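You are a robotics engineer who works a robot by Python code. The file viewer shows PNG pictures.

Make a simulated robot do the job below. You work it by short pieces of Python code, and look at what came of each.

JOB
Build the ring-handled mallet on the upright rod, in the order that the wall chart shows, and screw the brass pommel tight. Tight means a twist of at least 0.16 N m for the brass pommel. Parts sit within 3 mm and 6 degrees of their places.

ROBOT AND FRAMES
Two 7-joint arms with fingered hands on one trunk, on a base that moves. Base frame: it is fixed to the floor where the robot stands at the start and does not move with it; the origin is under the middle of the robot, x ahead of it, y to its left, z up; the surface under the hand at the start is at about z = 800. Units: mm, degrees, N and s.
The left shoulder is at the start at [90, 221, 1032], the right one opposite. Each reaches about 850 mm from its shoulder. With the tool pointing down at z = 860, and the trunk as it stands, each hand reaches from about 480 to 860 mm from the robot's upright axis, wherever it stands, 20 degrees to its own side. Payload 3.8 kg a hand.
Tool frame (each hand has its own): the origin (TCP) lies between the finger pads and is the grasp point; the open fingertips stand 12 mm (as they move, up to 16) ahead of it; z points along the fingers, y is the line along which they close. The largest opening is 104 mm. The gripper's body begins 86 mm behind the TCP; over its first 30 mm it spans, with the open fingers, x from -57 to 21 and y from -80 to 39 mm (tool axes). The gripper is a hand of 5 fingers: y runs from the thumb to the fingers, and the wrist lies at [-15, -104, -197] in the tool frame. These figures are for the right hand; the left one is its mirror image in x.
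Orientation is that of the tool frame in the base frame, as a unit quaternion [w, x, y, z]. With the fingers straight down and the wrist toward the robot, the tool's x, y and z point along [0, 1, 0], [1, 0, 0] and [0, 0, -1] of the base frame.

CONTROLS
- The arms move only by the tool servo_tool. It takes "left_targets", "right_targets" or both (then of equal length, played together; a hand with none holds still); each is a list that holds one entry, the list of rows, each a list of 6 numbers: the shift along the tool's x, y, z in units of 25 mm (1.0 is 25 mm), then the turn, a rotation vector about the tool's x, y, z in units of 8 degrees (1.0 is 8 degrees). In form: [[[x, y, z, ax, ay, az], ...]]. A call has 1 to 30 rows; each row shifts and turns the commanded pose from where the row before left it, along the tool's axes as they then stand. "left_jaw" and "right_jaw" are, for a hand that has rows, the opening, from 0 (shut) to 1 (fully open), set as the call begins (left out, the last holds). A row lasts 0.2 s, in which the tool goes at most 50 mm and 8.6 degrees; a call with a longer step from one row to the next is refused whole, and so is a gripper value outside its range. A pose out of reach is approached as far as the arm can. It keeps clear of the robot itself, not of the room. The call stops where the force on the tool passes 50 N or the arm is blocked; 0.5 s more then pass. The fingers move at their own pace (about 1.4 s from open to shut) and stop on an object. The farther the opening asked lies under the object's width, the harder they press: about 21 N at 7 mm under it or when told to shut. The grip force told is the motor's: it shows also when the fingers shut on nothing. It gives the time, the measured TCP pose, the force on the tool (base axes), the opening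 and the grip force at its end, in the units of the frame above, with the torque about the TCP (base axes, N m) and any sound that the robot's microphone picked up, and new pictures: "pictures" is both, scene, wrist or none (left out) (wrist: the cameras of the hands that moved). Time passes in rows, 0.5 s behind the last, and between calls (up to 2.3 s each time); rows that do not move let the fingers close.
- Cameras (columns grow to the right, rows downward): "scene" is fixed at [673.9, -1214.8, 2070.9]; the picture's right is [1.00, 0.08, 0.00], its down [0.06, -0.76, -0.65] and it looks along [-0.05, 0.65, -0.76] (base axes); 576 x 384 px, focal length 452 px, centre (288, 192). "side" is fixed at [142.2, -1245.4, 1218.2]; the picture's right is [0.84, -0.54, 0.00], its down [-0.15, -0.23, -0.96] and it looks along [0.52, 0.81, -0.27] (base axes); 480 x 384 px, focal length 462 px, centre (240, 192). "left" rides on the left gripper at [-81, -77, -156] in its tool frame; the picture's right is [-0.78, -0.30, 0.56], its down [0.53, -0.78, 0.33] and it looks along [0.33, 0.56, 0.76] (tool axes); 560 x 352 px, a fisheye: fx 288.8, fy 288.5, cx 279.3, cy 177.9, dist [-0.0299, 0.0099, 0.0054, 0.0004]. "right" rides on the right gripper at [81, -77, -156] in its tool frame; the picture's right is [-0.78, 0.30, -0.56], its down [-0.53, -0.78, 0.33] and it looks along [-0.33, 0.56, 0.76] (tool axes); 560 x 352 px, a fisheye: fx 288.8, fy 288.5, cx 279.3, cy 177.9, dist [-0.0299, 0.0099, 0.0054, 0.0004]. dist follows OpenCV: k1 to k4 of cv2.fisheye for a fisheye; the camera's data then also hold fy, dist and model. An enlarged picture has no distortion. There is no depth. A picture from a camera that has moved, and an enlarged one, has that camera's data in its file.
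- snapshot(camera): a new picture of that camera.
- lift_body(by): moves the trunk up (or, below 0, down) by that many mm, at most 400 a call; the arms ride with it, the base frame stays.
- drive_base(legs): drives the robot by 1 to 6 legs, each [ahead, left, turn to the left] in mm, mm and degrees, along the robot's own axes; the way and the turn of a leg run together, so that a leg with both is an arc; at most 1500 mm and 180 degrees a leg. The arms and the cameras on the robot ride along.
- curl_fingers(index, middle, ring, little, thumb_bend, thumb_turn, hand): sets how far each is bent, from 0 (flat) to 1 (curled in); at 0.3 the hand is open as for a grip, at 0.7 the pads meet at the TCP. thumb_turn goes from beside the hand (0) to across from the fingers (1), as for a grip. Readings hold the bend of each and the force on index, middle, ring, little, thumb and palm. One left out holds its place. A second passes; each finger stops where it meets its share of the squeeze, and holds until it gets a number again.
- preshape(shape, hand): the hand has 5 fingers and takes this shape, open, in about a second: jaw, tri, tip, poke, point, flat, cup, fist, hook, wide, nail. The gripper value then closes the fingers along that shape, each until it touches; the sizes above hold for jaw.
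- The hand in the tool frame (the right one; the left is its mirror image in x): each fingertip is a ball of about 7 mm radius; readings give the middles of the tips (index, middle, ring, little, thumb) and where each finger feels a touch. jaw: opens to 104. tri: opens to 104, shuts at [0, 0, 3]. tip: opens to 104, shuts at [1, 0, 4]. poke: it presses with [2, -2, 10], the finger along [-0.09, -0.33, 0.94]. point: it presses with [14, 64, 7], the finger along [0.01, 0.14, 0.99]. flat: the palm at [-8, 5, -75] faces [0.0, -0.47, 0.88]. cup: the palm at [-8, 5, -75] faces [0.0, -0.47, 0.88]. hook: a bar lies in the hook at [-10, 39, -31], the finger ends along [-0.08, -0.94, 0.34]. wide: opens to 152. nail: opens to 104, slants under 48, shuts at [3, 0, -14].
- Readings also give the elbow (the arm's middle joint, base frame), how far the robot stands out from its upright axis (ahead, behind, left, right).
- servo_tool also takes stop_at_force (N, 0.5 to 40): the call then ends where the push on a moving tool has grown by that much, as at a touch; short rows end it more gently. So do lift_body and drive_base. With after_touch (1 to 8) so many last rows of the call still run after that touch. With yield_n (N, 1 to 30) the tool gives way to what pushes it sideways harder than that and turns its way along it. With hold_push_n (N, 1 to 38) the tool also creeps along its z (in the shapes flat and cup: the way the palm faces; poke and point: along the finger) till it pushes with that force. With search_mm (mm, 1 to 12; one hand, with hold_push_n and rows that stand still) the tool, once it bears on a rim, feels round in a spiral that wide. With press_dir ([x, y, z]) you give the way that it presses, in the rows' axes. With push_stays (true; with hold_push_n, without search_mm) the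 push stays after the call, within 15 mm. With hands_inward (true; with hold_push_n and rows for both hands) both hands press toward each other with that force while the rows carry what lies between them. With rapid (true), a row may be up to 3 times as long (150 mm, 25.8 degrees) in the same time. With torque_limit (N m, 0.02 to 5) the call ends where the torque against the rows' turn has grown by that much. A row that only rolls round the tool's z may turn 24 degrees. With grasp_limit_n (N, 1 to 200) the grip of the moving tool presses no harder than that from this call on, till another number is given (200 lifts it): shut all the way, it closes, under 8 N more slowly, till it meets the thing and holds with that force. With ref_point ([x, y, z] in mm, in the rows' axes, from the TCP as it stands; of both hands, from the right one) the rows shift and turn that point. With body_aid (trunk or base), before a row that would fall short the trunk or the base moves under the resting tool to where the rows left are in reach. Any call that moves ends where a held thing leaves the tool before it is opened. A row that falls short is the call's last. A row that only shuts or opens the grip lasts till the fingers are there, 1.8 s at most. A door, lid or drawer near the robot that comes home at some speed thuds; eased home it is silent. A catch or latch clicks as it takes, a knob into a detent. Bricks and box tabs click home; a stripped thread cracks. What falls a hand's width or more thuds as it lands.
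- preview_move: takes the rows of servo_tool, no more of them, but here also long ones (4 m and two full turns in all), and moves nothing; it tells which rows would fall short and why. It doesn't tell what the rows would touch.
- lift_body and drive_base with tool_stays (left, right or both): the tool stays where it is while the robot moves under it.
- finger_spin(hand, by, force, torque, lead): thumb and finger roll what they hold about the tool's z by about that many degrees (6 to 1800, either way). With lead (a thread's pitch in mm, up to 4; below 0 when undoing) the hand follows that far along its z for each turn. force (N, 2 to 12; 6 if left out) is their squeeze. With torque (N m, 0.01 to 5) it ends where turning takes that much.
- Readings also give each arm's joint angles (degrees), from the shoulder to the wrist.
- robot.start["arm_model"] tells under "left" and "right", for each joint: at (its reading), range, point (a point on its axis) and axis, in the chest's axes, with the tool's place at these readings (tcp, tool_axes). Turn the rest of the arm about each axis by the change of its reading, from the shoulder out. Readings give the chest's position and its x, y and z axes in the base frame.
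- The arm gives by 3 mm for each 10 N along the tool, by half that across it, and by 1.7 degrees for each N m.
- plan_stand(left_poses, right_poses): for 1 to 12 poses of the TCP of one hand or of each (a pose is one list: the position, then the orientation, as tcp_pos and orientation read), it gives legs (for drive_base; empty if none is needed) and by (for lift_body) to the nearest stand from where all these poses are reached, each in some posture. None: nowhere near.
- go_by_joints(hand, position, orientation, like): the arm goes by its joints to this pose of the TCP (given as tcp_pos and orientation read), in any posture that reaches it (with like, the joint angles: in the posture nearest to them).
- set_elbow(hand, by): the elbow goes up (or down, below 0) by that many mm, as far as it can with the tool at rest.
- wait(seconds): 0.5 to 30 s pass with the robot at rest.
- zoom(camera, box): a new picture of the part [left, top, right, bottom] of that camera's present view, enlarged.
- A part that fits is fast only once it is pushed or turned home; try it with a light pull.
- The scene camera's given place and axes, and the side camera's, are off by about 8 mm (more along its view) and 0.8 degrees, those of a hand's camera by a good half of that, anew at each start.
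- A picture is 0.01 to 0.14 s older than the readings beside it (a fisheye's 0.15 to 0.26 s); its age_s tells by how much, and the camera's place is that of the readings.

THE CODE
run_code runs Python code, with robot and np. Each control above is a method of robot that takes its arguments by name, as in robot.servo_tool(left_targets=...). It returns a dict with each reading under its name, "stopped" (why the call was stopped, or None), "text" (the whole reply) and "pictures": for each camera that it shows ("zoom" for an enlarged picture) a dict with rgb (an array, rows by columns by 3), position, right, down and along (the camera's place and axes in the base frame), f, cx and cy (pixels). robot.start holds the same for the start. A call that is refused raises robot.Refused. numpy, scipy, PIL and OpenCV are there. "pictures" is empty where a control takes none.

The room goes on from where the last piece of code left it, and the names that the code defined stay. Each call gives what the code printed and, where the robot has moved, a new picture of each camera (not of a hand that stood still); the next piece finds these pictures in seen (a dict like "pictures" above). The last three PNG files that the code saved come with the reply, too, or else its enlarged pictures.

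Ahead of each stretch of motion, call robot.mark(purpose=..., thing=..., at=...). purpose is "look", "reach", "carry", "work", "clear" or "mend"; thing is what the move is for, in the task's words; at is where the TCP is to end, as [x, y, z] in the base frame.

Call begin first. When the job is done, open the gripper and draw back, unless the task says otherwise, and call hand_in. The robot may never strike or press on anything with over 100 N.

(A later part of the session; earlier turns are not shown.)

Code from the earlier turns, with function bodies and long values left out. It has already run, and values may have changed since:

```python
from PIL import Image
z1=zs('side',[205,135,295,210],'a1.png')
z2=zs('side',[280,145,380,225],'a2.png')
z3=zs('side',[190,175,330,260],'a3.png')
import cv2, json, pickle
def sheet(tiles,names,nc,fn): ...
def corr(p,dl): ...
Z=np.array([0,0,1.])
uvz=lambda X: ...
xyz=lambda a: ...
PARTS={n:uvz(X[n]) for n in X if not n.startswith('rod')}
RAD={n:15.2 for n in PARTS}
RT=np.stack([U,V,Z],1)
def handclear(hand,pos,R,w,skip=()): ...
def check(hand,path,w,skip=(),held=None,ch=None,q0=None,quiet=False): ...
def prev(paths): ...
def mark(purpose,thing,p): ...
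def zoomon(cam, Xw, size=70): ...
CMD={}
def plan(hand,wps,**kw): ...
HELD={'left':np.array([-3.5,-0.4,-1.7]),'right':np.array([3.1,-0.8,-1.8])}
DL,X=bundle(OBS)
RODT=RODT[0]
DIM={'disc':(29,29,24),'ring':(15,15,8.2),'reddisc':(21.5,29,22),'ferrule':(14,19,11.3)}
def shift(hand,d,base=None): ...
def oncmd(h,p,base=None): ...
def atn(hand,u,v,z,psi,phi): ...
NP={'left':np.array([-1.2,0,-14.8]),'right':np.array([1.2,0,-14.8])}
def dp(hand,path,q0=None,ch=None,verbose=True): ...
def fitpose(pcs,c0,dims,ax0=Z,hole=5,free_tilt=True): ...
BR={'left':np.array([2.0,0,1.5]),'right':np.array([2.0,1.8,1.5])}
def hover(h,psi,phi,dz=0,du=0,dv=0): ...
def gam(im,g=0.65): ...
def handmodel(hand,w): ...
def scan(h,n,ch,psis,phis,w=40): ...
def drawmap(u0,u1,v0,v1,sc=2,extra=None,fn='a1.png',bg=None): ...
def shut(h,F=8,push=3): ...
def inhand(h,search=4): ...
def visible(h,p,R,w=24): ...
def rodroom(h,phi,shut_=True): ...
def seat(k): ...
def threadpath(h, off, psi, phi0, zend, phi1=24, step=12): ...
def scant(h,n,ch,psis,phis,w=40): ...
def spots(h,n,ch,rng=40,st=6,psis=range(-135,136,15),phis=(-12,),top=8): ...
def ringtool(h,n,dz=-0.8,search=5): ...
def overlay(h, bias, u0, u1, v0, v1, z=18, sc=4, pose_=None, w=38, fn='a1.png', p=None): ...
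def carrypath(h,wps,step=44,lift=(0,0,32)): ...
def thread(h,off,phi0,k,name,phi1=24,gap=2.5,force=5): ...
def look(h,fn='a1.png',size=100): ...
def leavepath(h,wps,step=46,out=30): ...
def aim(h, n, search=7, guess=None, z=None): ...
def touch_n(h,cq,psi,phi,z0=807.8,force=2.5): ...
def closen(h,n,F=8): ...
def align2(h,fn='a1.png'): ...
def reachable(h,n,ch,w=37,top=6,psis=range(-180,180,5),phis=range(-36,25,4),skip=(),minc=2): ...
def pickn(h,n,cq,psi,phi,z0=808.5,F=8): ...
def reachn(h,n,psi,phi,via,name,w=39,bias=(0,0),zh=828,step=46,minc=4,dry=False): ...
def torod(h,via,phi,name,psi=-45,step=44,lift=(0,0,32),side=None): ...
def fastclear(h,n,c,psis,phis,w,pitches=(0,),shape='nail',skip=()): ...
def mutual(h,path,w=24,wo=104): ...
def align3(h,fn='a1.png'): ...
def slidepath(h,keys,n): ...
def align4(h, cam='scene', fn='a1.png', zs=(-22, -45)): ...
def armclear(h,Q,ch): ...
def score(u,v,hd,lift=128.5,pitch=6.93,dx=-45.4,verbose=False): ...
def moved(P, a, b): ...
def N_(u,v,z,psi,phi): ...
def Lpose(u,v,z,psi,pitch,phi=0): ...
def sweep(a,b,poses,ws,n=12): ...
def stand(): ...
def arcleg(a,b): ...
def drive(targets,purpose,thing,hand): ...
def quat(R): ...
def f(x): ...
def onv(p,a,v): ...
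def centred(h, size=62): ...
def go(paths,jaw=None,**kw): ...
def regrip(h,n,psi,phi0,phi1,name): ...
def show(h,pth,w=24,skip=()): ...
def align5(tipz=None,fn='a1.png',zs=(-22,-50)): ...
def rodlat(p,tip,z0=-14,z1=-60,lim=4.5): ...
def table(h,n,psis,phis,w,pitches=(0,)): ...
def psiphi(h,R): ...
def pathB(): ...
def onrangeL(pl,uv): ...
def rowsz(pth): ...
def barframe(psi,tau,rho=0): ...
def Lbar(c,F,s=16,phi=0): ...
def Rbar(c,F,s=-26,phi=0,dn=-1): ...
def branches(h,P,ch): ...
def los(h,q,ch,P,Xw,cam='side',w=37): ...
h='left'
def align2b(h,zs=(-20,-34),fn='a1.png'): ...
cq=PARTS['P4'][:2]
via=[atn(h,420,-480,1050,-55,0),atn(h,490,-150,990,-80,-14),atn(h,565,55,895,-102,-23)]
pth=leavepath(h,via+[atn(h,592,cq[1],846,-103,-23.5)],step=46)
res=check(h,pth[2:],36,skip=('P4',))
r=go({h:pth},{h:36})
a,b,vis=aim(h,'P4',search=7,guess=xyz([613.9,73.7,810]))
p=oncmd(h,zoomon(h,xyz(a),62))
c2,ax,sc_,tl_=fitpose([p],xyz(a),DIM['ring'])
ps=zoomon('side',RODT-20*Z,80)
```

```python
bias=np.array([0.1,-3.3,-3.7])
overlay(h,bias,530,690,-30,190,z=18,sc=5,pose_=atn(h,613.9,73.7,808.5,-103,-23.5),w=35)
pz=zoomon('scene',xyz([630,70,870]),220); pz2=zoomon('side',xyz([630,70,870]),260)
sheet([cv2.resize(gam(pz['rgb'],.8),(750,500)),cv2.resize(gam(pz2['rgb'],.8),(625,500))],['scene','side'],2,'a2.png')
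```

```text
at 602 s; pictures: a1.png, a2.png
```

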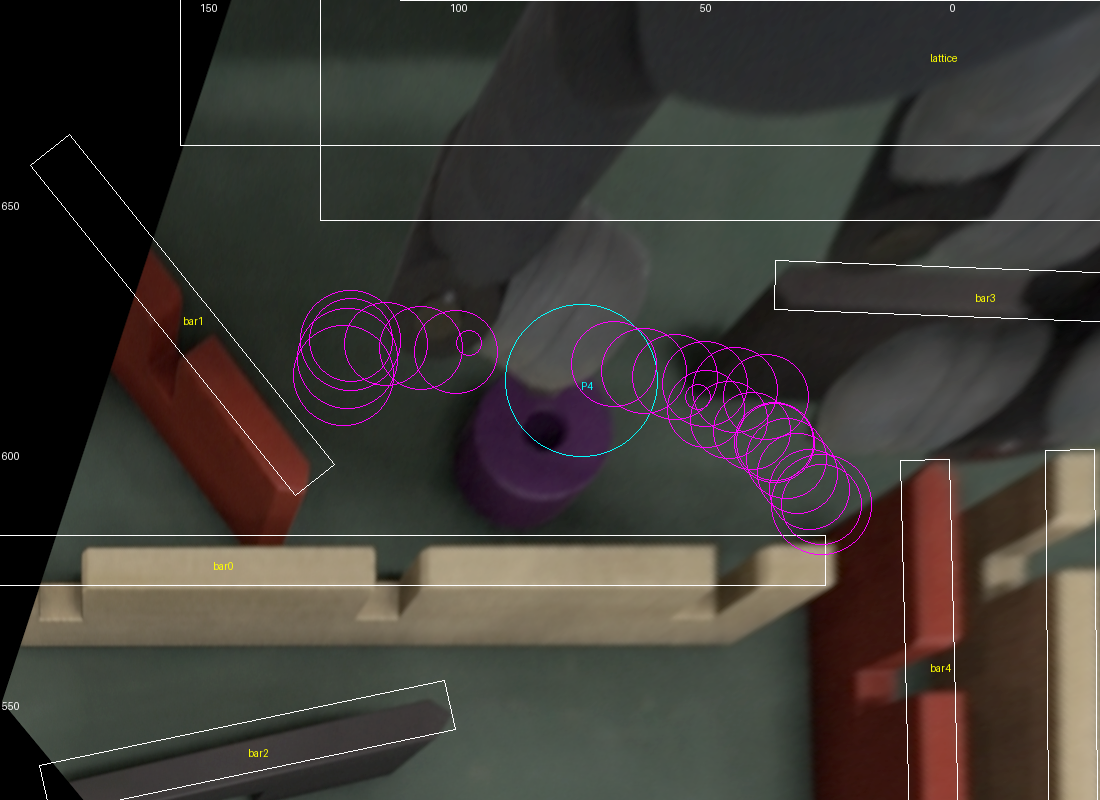

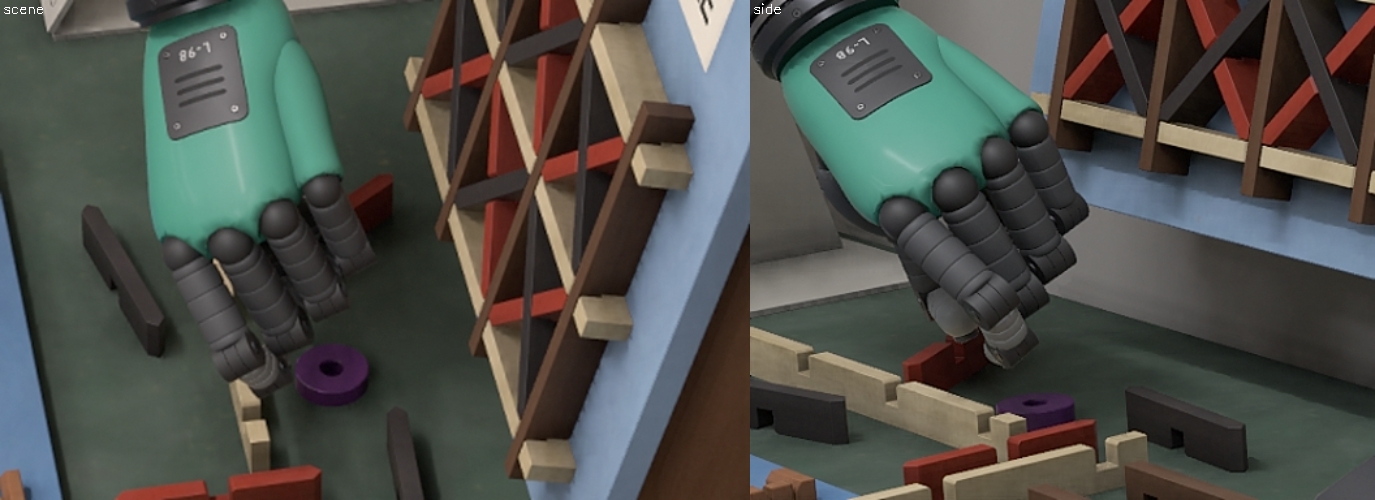

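```python
chan=[(598,838),(605,829),(611,821.5),(613.3,816.5)]
Pm=[atn(h,u,73.7,z,-100.5,-23.5) for u,z in chan]; print([handclear(h,p,R,36,('P4','table')) for p,R in Pm])
pth=[CMD[h]]+[(p-xyz(bias),R) for p,R in Pm]
mark('reach','purple ring',pth[-1][0]); r=go({h:pth},stop_at_force=2.5); print(r.get(h+'_touch'))
a,b,vis=aim(h,'P4',search=4,guess=xyz([613.8,77,813]))
p=oncmd(h,zoomon(h,xyz(a),62)); c2,ax,sc_,tl_=fitpose([p],xyz(a),DIM['ring']); print(uvz(c2),sc_,np.degrees(ax@RT)[:2], uvz(CMD[h][0]+CMD[h][1]@NP[h]))
pz=zoomon('scene',xyz([620,70,840]),160); pz2=zoomon('side',xyz([620,70,840]),180); p3=zoomon(h,xyz([605,73,815]),170)
sheet([cv2.resize(gam(pz['rgb'],.8),(750,500)),cv2.resize(gam(pz2['rgb'],.8),(625,500)),cv2.resize(gam(p3['rgb'],.7),(500,500)),tl_[0]],['scene','side','left','fit'],2,'a2.png')
```

```text
[(13.0, 'tip', 'bar0'), (9.4, 'thumb', 'bar1'), (6.8, 'thumb', 'bar1'), (6.3, 'thumb', 'bar1')]
t 604.3 stopped None []
left pinch uvz [621.8  72.8 800.3] F [-0.8, -0.9, 0.0] T [0.03, 0.02, 0.01] w 36.2 gf 0.0 ff [0.0, 0.0, 0.0, 0.0, 0.1, 0.0] q [72.0, 63.0, -89.0, 36.0, 146.0, -73.0, -139.0] elbow [ 284.6   84.5 1099.1]
  err left [-0.2 -2.  -3.6] [-0.02, -0.06, -0.3]
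None
aim left P4 free [614.7  77.1 810.6] at assumed height [612.1  79.4 813. ] scores [0.8 0.8 0.8 0.7 0.7 0.6 0.5]
[617.7  74.4 808.1] [0.73] [-1.1  0.7] [613.2  77.  820.2]
Traceback (most recent call last):
  File "code255", line 8, in <module>
    sheet([cv2.resize(gam(pz['rgb'],.8),(750,500)),cv2.resize(gam(pz2['rgb'],.8),(625,500)),cv2.resize(gam(p3['rgb'],.7),(500,500)),tl_[0]],['scene','side','left','fit'],2,'a2.png')
    ~~~~~^^^^^^^^^^^^^^^^^^^^^^^^^^^^^^^^^^^^^^^^^^^^^^^^^^^^^^^^^^^^^^^^^^^^^^^^^^^^^^^^^^^^^^^^^^^^^^^^^^^^^^^^^^^^^^^^^^^^^^^^^^^^^^^^^^^^^^^^^^^^^^^^^^^^^^^^^^^^^^^^^^^^^^^^^^^^
  File "code8", line 24, in sheet
    Image.fromarray(np.vstack([np.hstack(T[i:i+nc]) for i in range(0,len(T),nc)])).save(fn)
                               ~~~~~~~~~^^^^^^^^^^^
ValueError: all the input array dimensions except for the concatenation axis must match exactly, but along dimension 0, the array at index 0 has size 500 and the array at index 1 has size 400
at 604 s; pictures: scene, left, side, 1621_zoom.png, 1623_zoom.png, 1625_zoom.png
```

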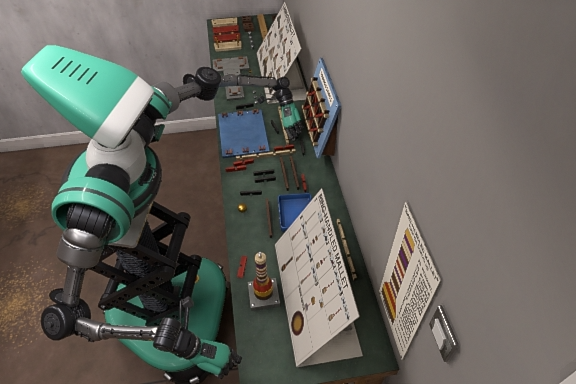

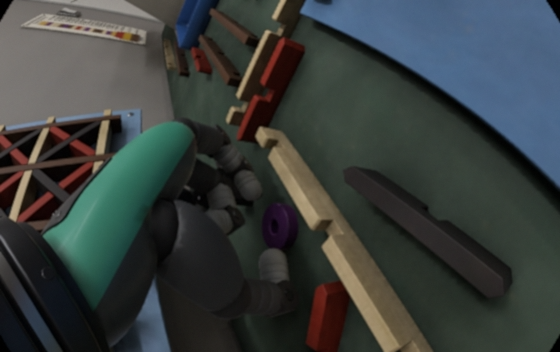

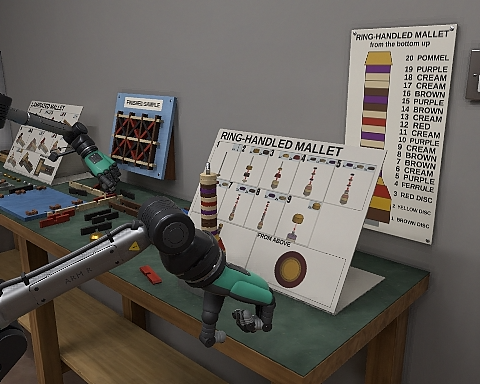

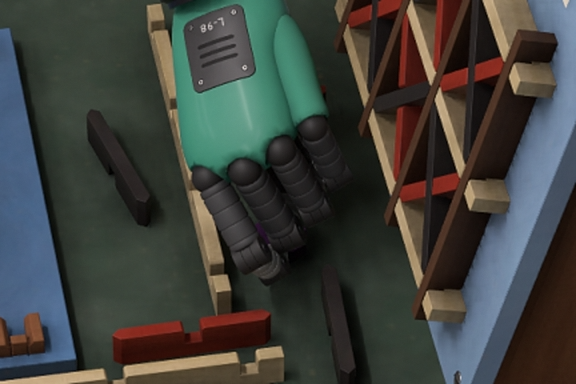

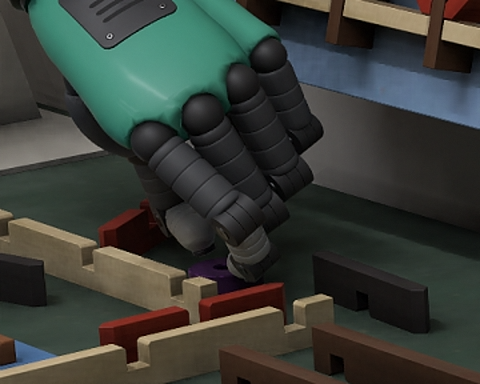

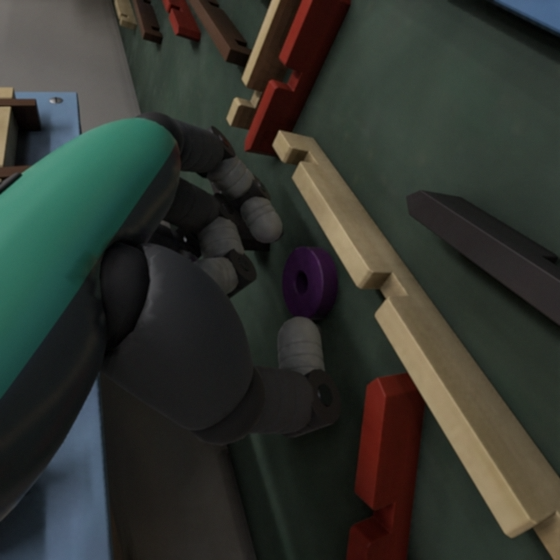

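```python
cq=np.array([614.6,77.2]); pth=[CMD[h]]+[atn(h,cq[0],cq[1],z,-100.5,-23.5) for z in (817,814.5,812,809.5,807,804.5)]
mark('reach','purple ring',pth[3][0]); r=go({h:pth},stop_at_force=2.5); print('NP cmd',uvz(CMD[h][0]+CMD[h][1]@NP[h]),r.get(h+'_touch'))
dx,ex,v=centred(h); p3=zoomon(h,xyz([605,73,815]),150)
sheet([cv2.resize(v,(500,500)),cv2.resize(gam(p3['rgb'],.7),(500,500))],['fit','left'],2,'a1.png')
```

```text
t 605.8 stopped stopped in row 5 (left hand): the force on the tool changed by as much as was asked; the commanded pose now lies on the row's line, as far along as the tool got []
left pinch uvz [623.   73.9 793.7] F [0.7, 0.4, 1.5] T [-0.01, -0.02, 0.02] w 36.2 gf 0.0 ff [1.5, 0.0, 0.0, 0.0, 0.0, 0.0] q [69.0, 60.0, -82.0, 31.0, 142.0, -75.0, -140.0] elbow [ 290.2   73.8 1092.2]
  err left [-0.4 -1.   5.5] [-0.04, -0.06, -0.19]
NP cmd [614.6  77.2 810. ] [[-5.3, 21.2, -6.1], None, None, None, None]
in hand [ -2.1   0.6 -13.8] 0.77 | free fit [ -2.6  -0.3 -15.3] tilt vs assumed (tool x,y) [-0.3 -0.4] [0.73]
off along x 0.0 along y 1.2
at 606 s; pictures: scene, left, side, a1.png
```

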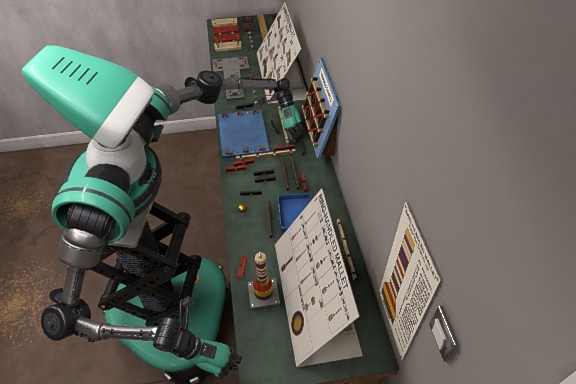

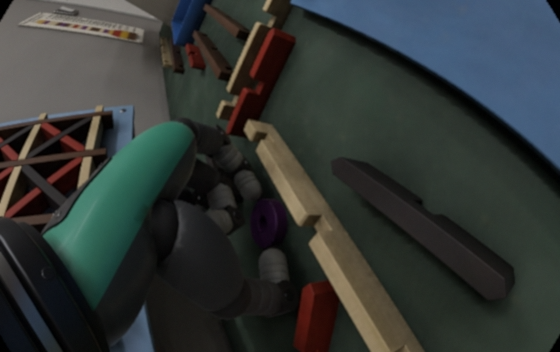

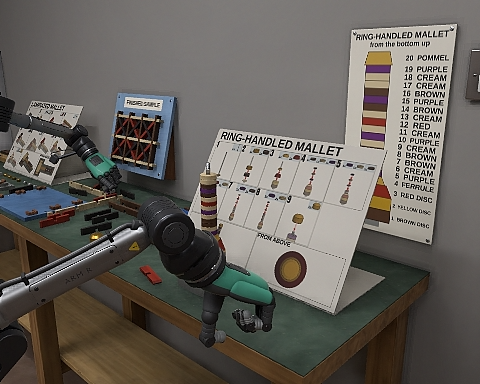

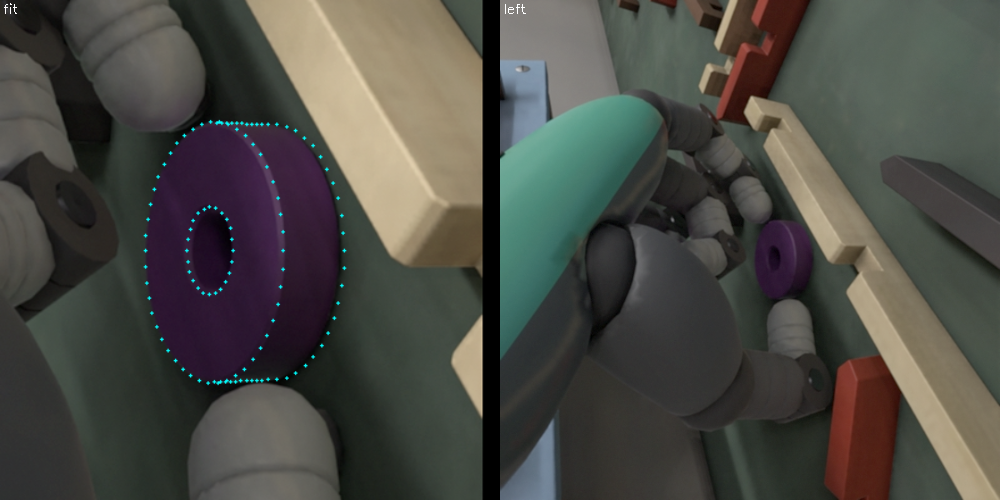

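```python
v=closen(h,'P4',7); Image.fromarray(v).save('a1.png'); print(HELD[h])
bias=np.array([-0.7,-3.5,-1.5]); 
def atb(u,v,z,psi,phi): p,R=atn(h,u,v,z,psi,phi); return p-xyz(bias),R
hop=[CMD[h]]+[atb(*a) for a in ((613.5,73.7,814,-100.5,-23.5),(611,73.7,822,-100.5,-23.5),(605,74,831,-100.5,-23.5),(595,75,841,-100.5,-23.5),(575,80,846,-97,-23.5),(548,90,846,-91,-23.5),(520,102,845,-84,-23.5),(494,114,842,-77,-23.5),(476,122,836,-72,-23.5),(470,125,829,-70,-23.5))]
res=check(h,hop,24,skip=('P4',)); print([handclear(h,p+xyz(bias),R,24,('P4','table')) for p,R in hop]); prev({h:hop}); print(rowsz(hop))
print([handclear(h,*atn(h,470,125,820.5,-70,phi),36,('P4','table','jig')) for phi in (-23,-12,-4)])
pz=zoomon('scene',xyz([450,125,814]),260); Image.fromarray(gam(pz['rgb'],.8)).save('a2.png')
```

```text
t 607.2 stopped None []
left pinch uvz [624.1  75.6 792.5] F [0.2, -1.1, 1.7] T [0.0, 0.0, 0.0] w 25.8 gf 3.3 ff [5.0, 0.1, 0.1, 0.0, 4.2, 0.0] q [69.0, 60.0, -82.0, 32.0, 142.0, -75.0, -140.0] elbow [ 290.2   73.8 1092.2]
moved [ 1.1  1.7 -1.2] [-2.4, 18.6, -14.3] [-2.5, -20.5, -15.3] [[-3.4, 13.9, -12.8], None, None, None, [-2.4, -14.9, -13.7]]
in hand [ -1.    1.  -12.7] 0.71 | free fit [ 4.3  7.7 -3.1] tilt vs assumed (tool x,y) [-2.4 -3.5] [0.53]
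[ -1.    1.  -12.7]
left 10 rows {'hand': ((6.0, 'thumb', 'bar1'), 1), 'arm': (81, 'lattice', 1), 'margin': [21, 21, 21, 22, 23, 20, 13, 10, 12, 12], 'q': [71.0, 106.0, -99.0, 93.0, 151.0, -35.0, -120.0]}
[(4.0, 'idx', 'bar0'), (8.2, 'idx', 'bar0'), (8.6, 'curl', 'lattice'), (10.4, 'curl', 'lattice'), (14.9, 'tip', 'bar0'), (18.3, 'tip', 'bar0'), (18.4, 'tip', 'bar2'), (24.8, 'tip', 'bar2'), (21.8, 'tip', 'jig'), (15.8, 'tip', 'jig'), (8.8, 'tip', 'jig')]
preview: every row is in reach
left fingertips at the last pose, as now bent (base frame): [[437.0, 224.0, 828.0], [419.0, 238.0, 868.0], [427.0, 249.0, 881.0], [434.0, 253.0, 891.0], [414.0, 257.0, 829.0]]
(np.float64(30.81854838997492), np.float64(6.999999999999999))
[(38.2, 'idx', 'jigblk'), (34.9, 'curl', 'bar2'), (27.4, 'curl', 'bar2')]
at 607 s; pictures: scene, left, side, a1.png, a2.png
```

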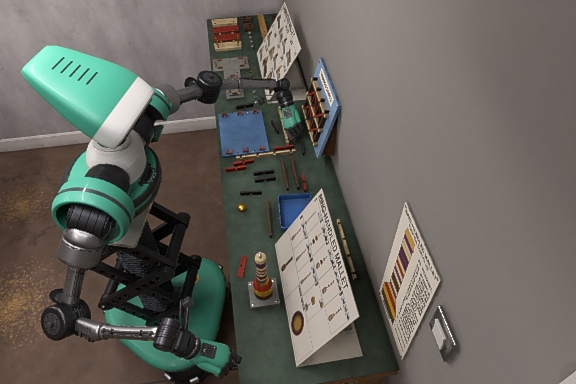

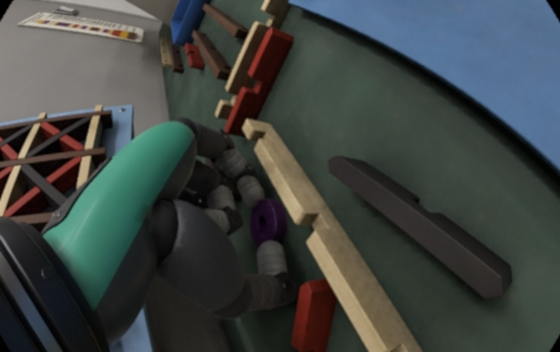

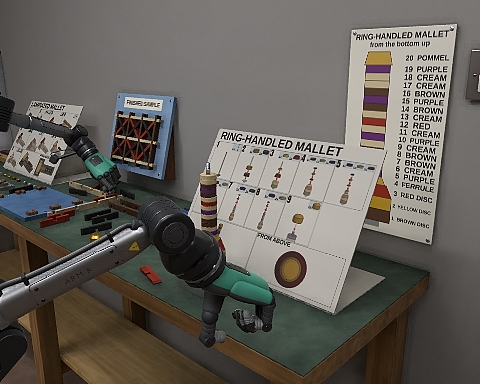

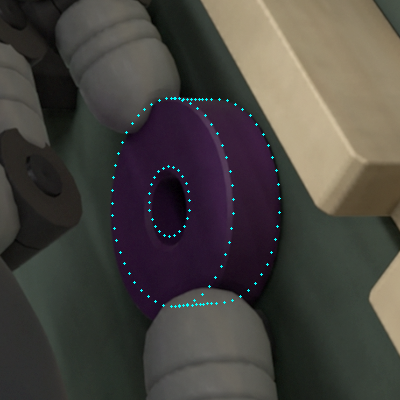

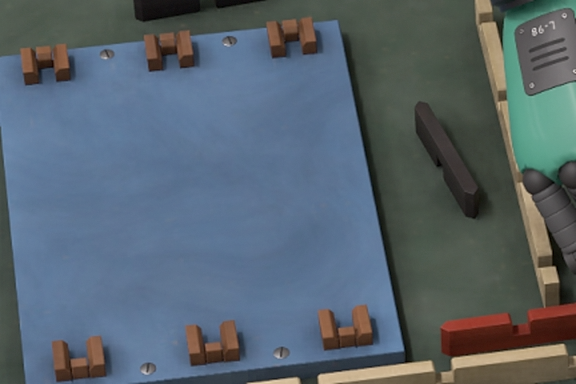

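```python
mark('carry','purple ring',atb(470,125,820.5,-70,-23.5)[0]); r=go({h:hop}); print(r.get(h+'_touch')); assert r['stopped'] is None
assert min(r[h+'_finger forces'][0],r[h+'_finger forces'][4])>1.5 and r[h+'_gripper_width']>21
pth=[CMD[h]]+[atb(470,125,z,-70,-23.5) for z in (826,823.5,821,818.5,816,813.5)]
r=go({h:pth},stop_at_force=2); print('NP cmd',uvz(CMD[h][0]+CMD[h][1]@NP[h]),r.get(h+'_touch'))
dx,ex,v=centred(h); Image.fromarray(v).save('a1.png')
```

```text
t 609.7 stopped None []
left pinch uvz [479.9 130.  812.9] F [-0.6, 0.3, 0.3] T [-0.03, 0.01, 0.0] w 24.9 gf 3.3 ff [2.9, 0.0, 0.0, 0.0, 3.3, 0.0] q [62.0, 106.0, -92.0, 93.0, 157.0, -34.0, -124.0] elbow [ 117.   172.4 1194.8]
  err left [ 0.5 -1.  -1.3] [-0.07, -0.15, -0.13]
[[-1.9, 13.7, -11.4], None, None, None, [-2.2, -16.0, -8.1]]
t 610.9 stopped stopped in row 3 (left hand): the force on the tool changed by as much as was asked; the commanded pose now lies on the row's line, as far along as the tool got []
left pinch uvz [479.4 131.3 808.8] F [-1.1, -1.5, -0.5] T [-0.03, 0.02, -0.03] w 25.1 gf 3.6 ff [3.0, 0.1, 0.1, 0.0, 3.2, 0.0] q [67.0, 105.0, -98.0, 92.0, 155.0, -34.0, -123.0] elbow [ 116.4  173.5 1190.1]
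  err left [-0.   0.3 10.1] [0.08, -0.01, -0.35]
NP cmd [470.7 128.5 825.1] [[-2.8, 13.6, -11.7], None, None, None, [-2.4, -15.5, -8.8]]
in hand [ -4.7  -2.1 -14.9] 0.57 | free fit [ -2.8  -0.4 -11.9] tilt vs assumed (tool x,y) [-2.3 -8.8] [0.54]
off along x -2.8 along y -1.5
at 611 s; pictures: scene, left, side, a1.png
```

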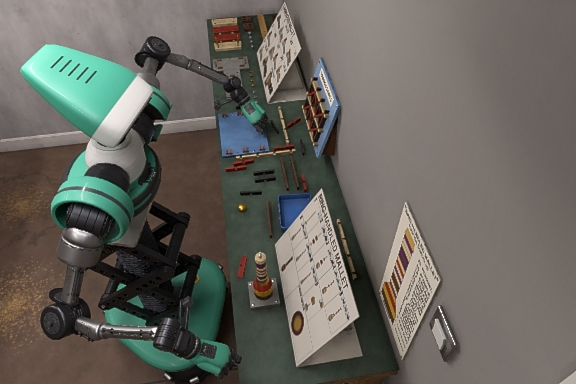

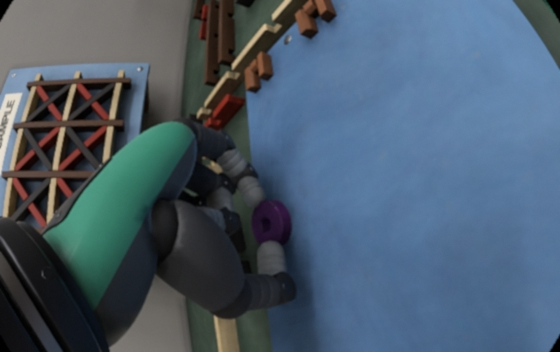

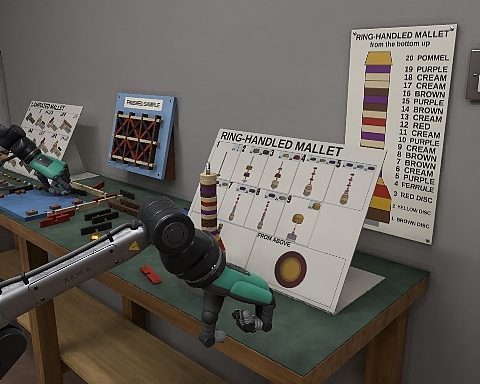

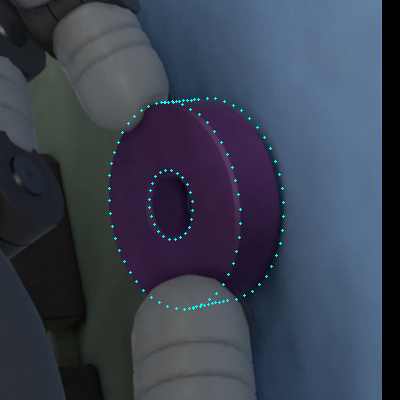

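```python
HELD[h]=np.array([-3.0,-0.6,-12.5]); c=uvz(CMD[h][0]+CMD[h][1]@HELD[h]); print(c)
psi=-62
pth=[CMD[h]]+plan(h,[atn(h,c[0],c[1],825.5,psi,-4)],n=4)+[atn(h,c[0],c[1],z,psi,-4) for z in (823.5,821.5,819.5,817.5,815.5)]
res=check(h,pth,35,skip=('P4','jig')); print(rowsz(pth)); r=prev({h:pth})
mark('reach','purple ring',pth[-3][0]); r=go({h:pth},{h:36},stop_at_force=2.5); print(r.get(h+'_touch'),uvz(CMD[h][0]+CMD[h][1]@NP[h]))
dx,ex,v=centred(h); Image.fromarray(v).save('a1.png')
```

```text
[470.4 128.4 822.8]
left 10 rows {'hand': ((10.9, 'thumb', 'table'), 10), 'arm': (146, 'jigblk2', 10), 'margin': [11, 13, 16, 17, 17, 17, 17, 17, 16, 16], 'q': [63.0, 97.0, -91.0, 80.0, 147.0, -48.0, -98.0]}
(np.float64(2.0000000000000004), np.float64(7.783984358555993))
preview: every row is in reach
left fingertips at the last pose, as now bent (base frame): [[438.0, 225.0, 815.0], [429.0, 246.0, 855.0], [439.0, 260.0, 865.0], [446.0, 268.0, 870.0], [412.0, 255.0, 816.0]]
t 614.3 stopped stopped in row 10 (left hand): the force on the tool changed by as much as was asked; the commanded pose now lies on the row's line, as far along as the tool got []
left pinch uvz [474.5 130.1 801.5] F [0.2, 0.2, 1.1] T [-0.04, -0.05, 0.0] w 35.7 gf 0.0 ff [1.7, 0.0, 0.0, 0.0, 0.1, 0.0] q [62.0, 97.0, -89.0, 80.0, 147.0, -48.0, -98.0] elbow [ 149.8  166.4 1173.8]
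  err left [1.1 0.7 4.3] [-0.05, -0.05, -0.32]
[[-5.7, 21.1, -6.7], None, None, None, None] [470.4 128.4 819.8]
in hand [ -0.4  -0.5 -13.1] 0.84 | free fit [ -1.   -1.  -14.5] tilt vs assumed (tool x,y) [-1.4 -0.4] [0.71]
off along x 1.5 along y 0.1
at 614 s; pictures: scene, left, side, a1.png
```

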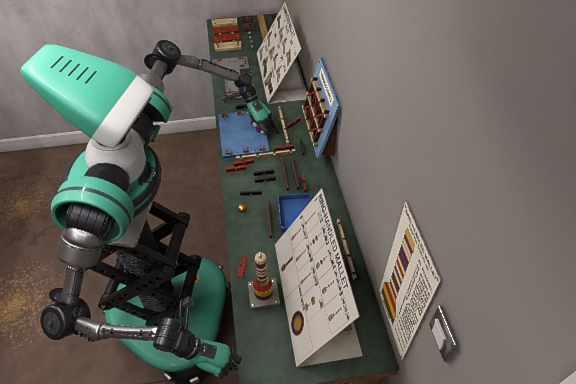

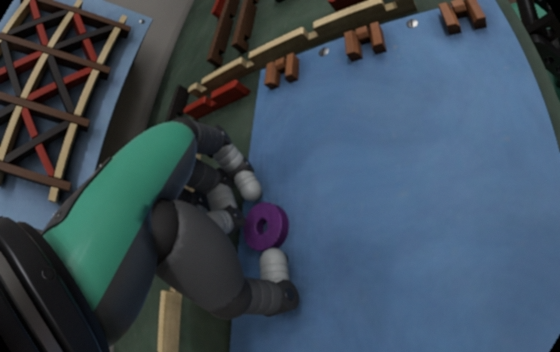

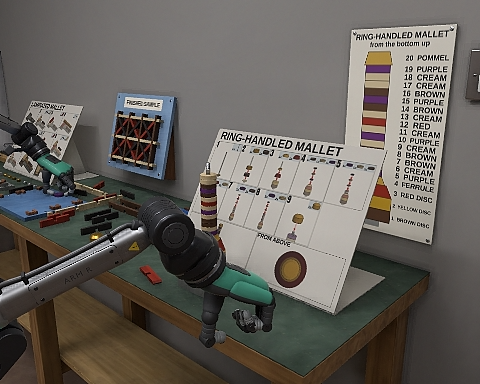

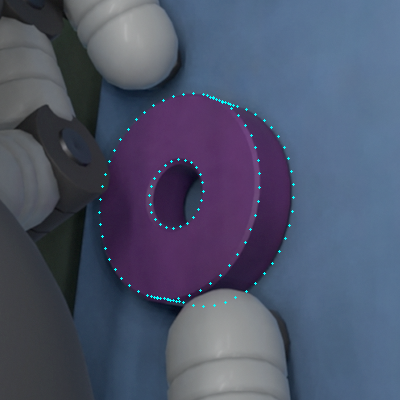

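```python
v=closen(h,'P4',8); Image.fromarray(v).save('a1.png'); print(HELD[h])
via=[atn(h,480,-60,930,-60,-4),atn(h,430,-430,1030,-48,-4)]
pth=carrypath(h,via+[hover(h,-45,-4,14,0,70),hover(h,-45,-4,7,0,9),hover(h,-45,-4)]); res=check(h,pth[1:],24); dp(h,pth); prev({h:pth}); print(rowsz(pth),[handclear(h,p,R,24)[0] for p,R in pth])
```

```text
t 616.2 stopped None []
left pinch uvz [474.4 130.3 801.2] F [-0.1, 0.8, 3.4] T [-0.04, 0.01, 0.01] w 25.4 gf 7.8 ff [8.8, 0.0, 0.0, 0.0, 7.7, 0.1] q [61.0, 97.0, -89.0, 80.0, 147.0, -48.0, -98.0] elbow [ 149.8  166.4 1173.8]
moved [-0.1  0.2 -0.3] [-2.3, 19.2, -13.5] [-1.8, -21.7, -14.9] [[-2.3, 14.4, -11.1], None, None, None, [-2.3, -15.5, -14.5]]
in hand [ -0.8   1.2 -13.1] 0.8 | free fit [ -1.5   0.6 -14.7] tilt vs assumed (tool x,y) [-1.5 -0.2] [0.65]
[ -0.8   1.2 -13.1]
left 23 rows {'hand': ((10.6, 'tip', 'jig'), 1), 'arm': (139, 'jigblk', 14), 'margin': [18, 18, 19, 25, 31, 34, 29, 24, 20, 17, 14, 14, 14, 16, 19, 23, 22, 20, 20, 20, 18, 15, 14], 'q': [85.0, -9.0, -66.0, 81.0, 42.0, -91.0, 45.0]}
cost 5214 max step 19 min margin 14 min|q6| 48 end [109, -4, -90, 81, 69, -73, 58]
preview: every row is in reach
left fingertips at the last pose, as now bent (base frame): [[552.0, -537.0, 1058.0], [536.0, -519.0, 1102.0], [542.0, -504.0, 1111.0], [548.0, -495.0, 1116.0], [517.0, -516.0, 1059.0]]
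(np.float64(42.67688482610528), np.float64(1.326640936764875)) [-0.4, 5.6, 15.5, 29.4, 41.6, 49.7, 62.3, 78.7, 99.0, 99.0, 99.0, 99.0, 99.0, 99.0, 99.0, 99.0, 99.0, 99.0, 96.9, 99.0, 72.7, 42.9, 18.3, 14.0, 13.2]
at 616 s; pictures: scene, left, side, a1.png
```

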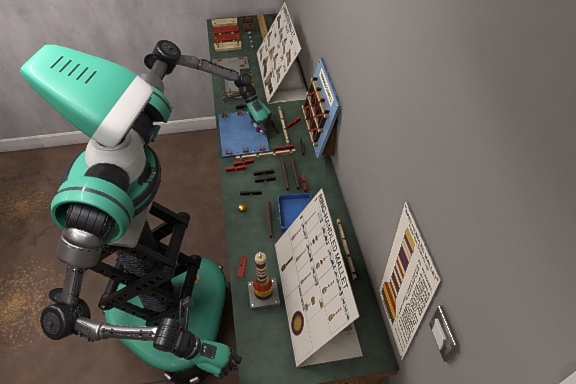

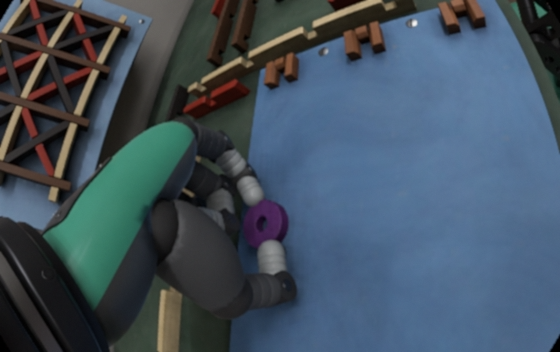

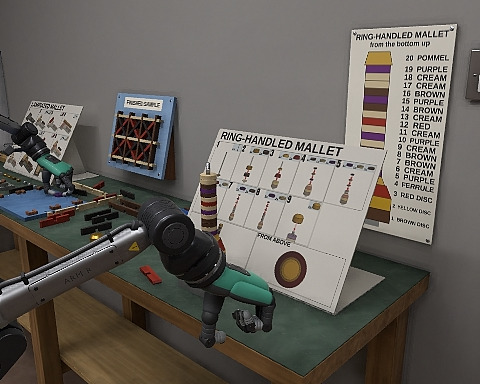

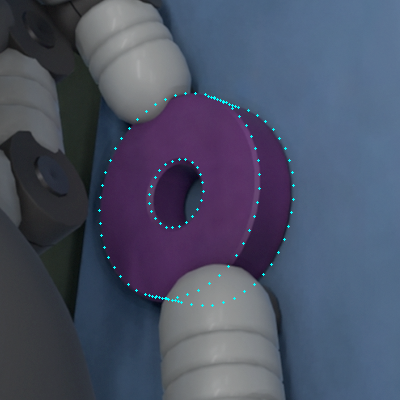

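```python
via=[atn(h,510,-90,930,-60,-4),atn(h,445,-420,1025,-48,-4)]
r=torod(h,via,-4,'purple ring')
off=align2b(h,zs=(-18,-28))
```

```text
left 23 rows {'hand': ((10.6, 'tip', 'jig'), 1), 'arm': (166, 'jigblk2', 1), 'margin': [18, 18, 24, 29, 35, 38, 35, 32, 27, 23, 20, 19, 19, 20, 22, 26, 30, 31, 29, 29, 21, 18, 17], 'q': [95.0, -5.0, -77.0, 81.0, 55.0, -84.0, 52.0]}
cost 4441 max step 13 min margin 15 min|q6| 40 end [87, -8, -69, 81, 45, -89, 47]
preview: every row is in reach
left fingertips at the last pose, as now bent (base frame): [[552.0, -536.0, 1058.0], [536.0, -518.0, 1102.0], [543.0, -503.0, 1111.0], [548.0, -494.0, 1116.0], [518.0, -516.0, 1059.0]]
t 621.5 stopped None []
left pinch uvz [ 393.6 -640.7 1040.5] F [1.1, -0.8, -0.2] T [-0.01, 0.01, 0.0] w 24.7 gf 7.9 ff [6.3, 0.0, 0.1, 0.0, 6.3, 0.1] q [98.0, -4.0, -80.0, 81.0, 58.0, -81.0, 53.0] elbow [ 346.  -243.3 1185.8]
  err left [ 1.5 -1.2 -1.2] [0.18, -0.26, -0.48]
[[-1.8, 15.1, -12.7], None, None, None, [-2.4, -14.2, -12.8]]
ring middle - rod tip [ 2.   1.2 12.3] side -0.63 hand 1.1 scores [0.6 0.9 0.9] bias [1.2 1.1 0.7]
at 622 s; pictures: scene, left, side, a1.png
```

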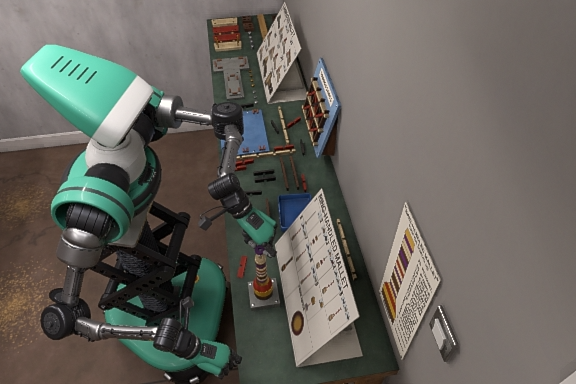

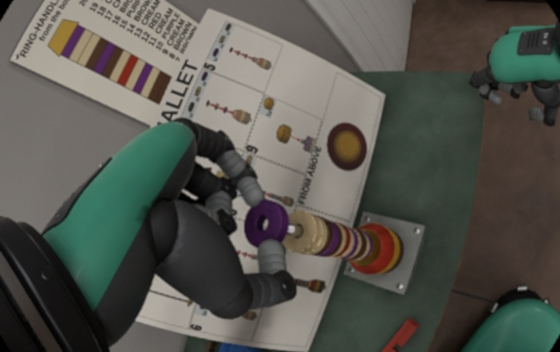

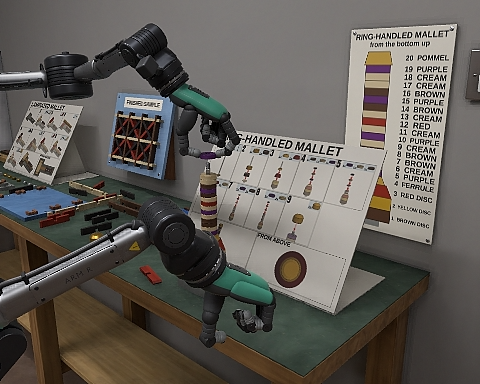

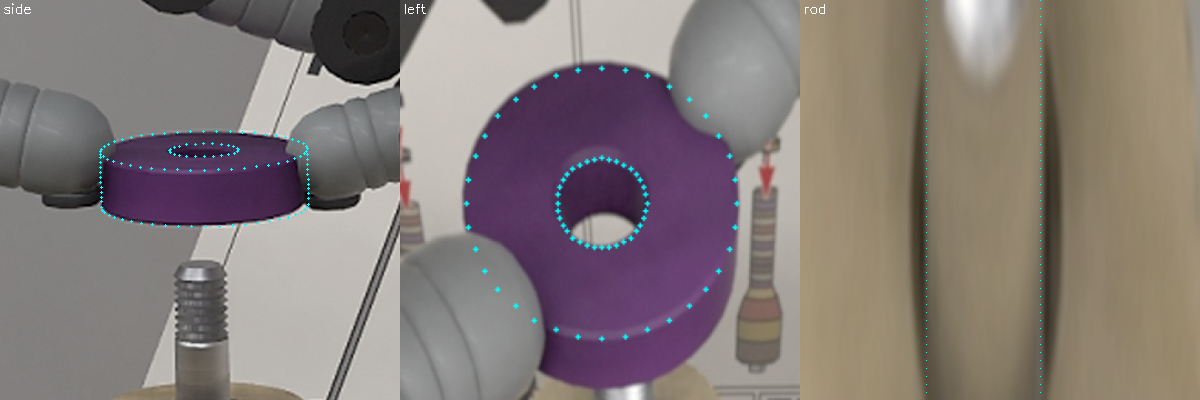

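```python
BR['left']=np.array([0.2,0.5,0.2])
r=thread(h,off,-4,19,'purple ring',phi1=0,gap=-0.5)
look(h,size=80)
pc_=xyz([360.2,-282,815])
ps=corr(zoomon('scene',pc_,75),DL['scene']); pS=corr(zoomon('side',pc_,75),DL['side'])
sheet([cv2.resize(gam(ps['rgb'],.8),(750,500)),cv2.resize(gam(pS['rgb'],.8),(625,500))],['scene','side'],2,'a2.png'); print(DIM)
```

```text
t 623.5 stopped stopped in row 6 (left hand): the force on the tool changed by as much as was asked; the commanded pose now lies on the row's line, as far along as the tool got []
left pinch uvz [ 389.9 -641.3 1018.6] F [-0.5, -0.5, 0.4] T [0.02, 0.03, -0.01] w 24.9 gf 7.8 ff [6.9, 0.0, 0.1, 0.0, 6.8, 0.1] q [101.0, -4.0, -86.0, 82.0, 61.0, -76.0, 57.0] elbow [ 350.6 -239.7 1196.2]
  err left [ 0.2 -0.3  5.4] [1.12, -1.33, 0.13]
[-2.2, 20.3, -14.0] [-1.2, -19.9, -14.5] [[-1.0, 15.0, -12.3], None, None, None, [-2.6, -14.7, -14.3]] ring top [ 389.5 -643.  1035.6] lean -2.0
{'disc': (29, 29, 24), 'ring': (14.9, 15, 8.2), 'reddisc': (21.2, 29, 22.1), 'ferrule': (14.4, 19.3, 11.4)}
at 623 s; pictures: scene, left, side, a1.png, a2.png
```

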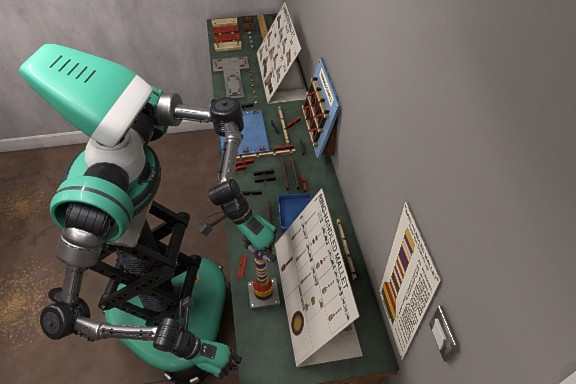

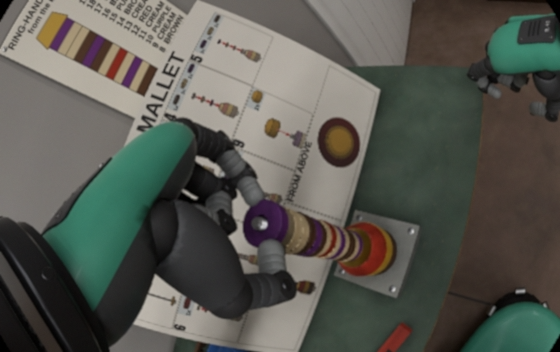

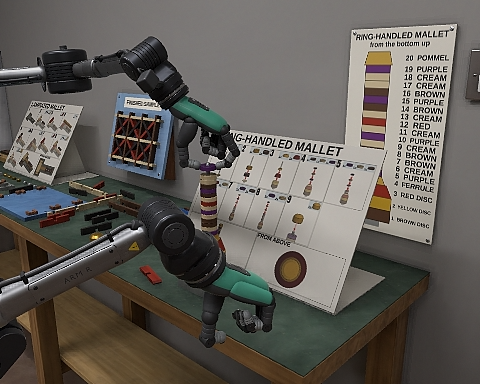

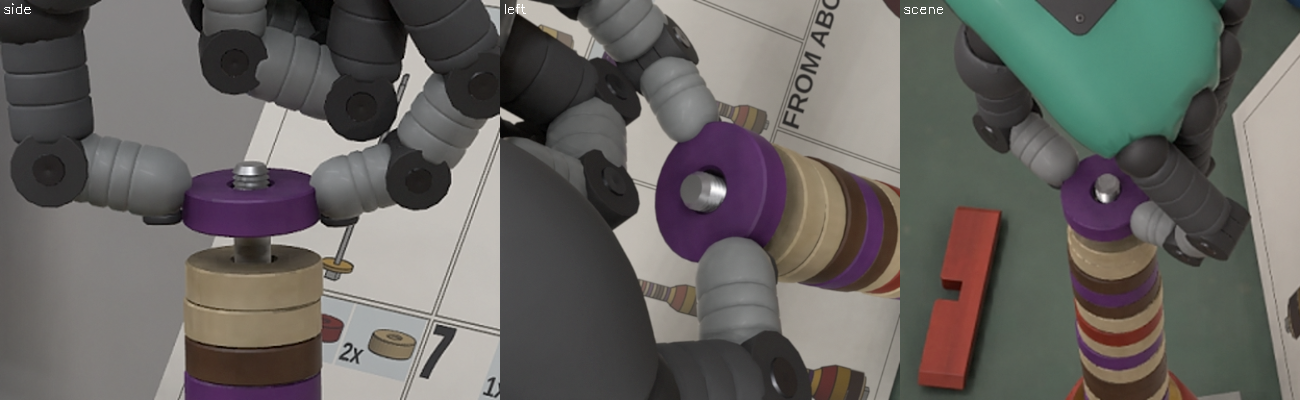

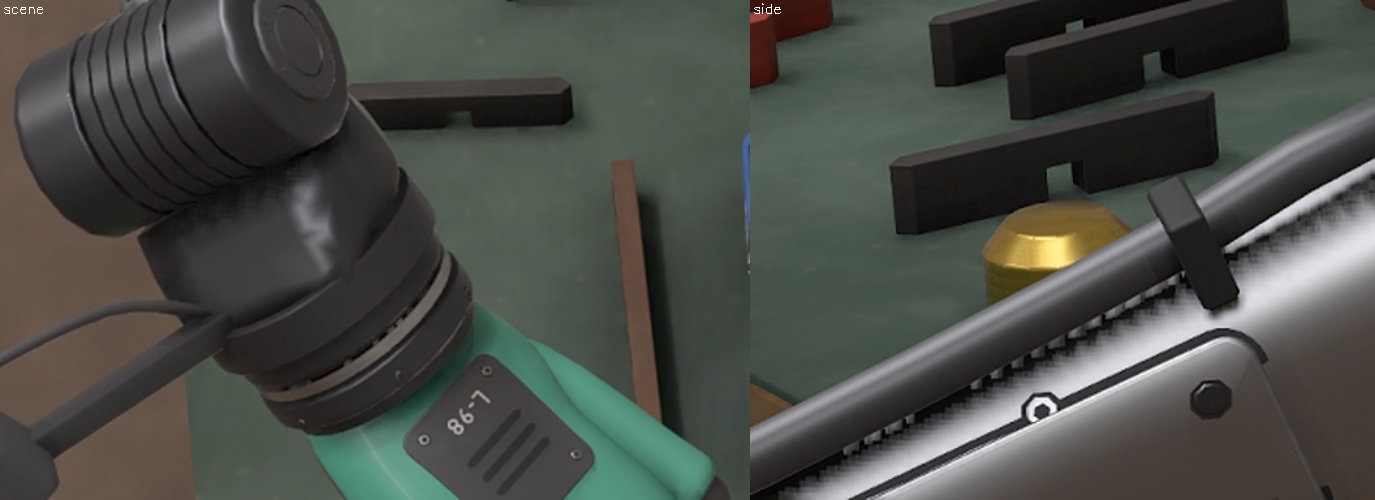

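```python
p2=[CMD[h],shift(h,[0.3,0,-2.5]),shift(h,[0.3,0,-5])]; mark('carry','purple ring',p2[-1][0]); r=go({h:p2},stop_at_force=5); print(r.get(h+'_touch'))
look(h,size=80)
for nm,pp in (('z1',z1),('z2',z2),('z3',z3)): print(nm,pp['rgb'].shape)
print(PARTS['pommel'],RAD['pommel'],X['pommel'])
```

```text
t 624.3 stopped None []
left pinch uvz [ 390.5 -639.9 1015.1] F [-0.1, -0.1, -0.1] T [0.0, 0.02, 0.0] w 24.9 gf 8.3 ff [7.0, 0.0, 0.0, 0.0, 6.9, 0.1] q [100.0, -4.0, -87.0, 82.0, 61.0, -76.0, 58.0] elbow [ 346.  -238.1 1191.1]
  err left [0.2 0.9 1.5] [0.35, -0.11, 0.04]
[[-1.0, 14.9, -12.2], None, None, None, [-2.1, -14.8, -14.2]]
z1 (384, 480, 3)
z2 (384, 480, 3)
z3 (384, 480, 3)
Traceback (most recent call last):
  File "code263", line 4, in <module>
    print(PARTS['pommel'],RAD['pommel'],X['pommel'])
                                        ~^^^^^^^^^^
KeyError: 'pommel'
at 624 s; pictures: scene, left, side, a1.png
```

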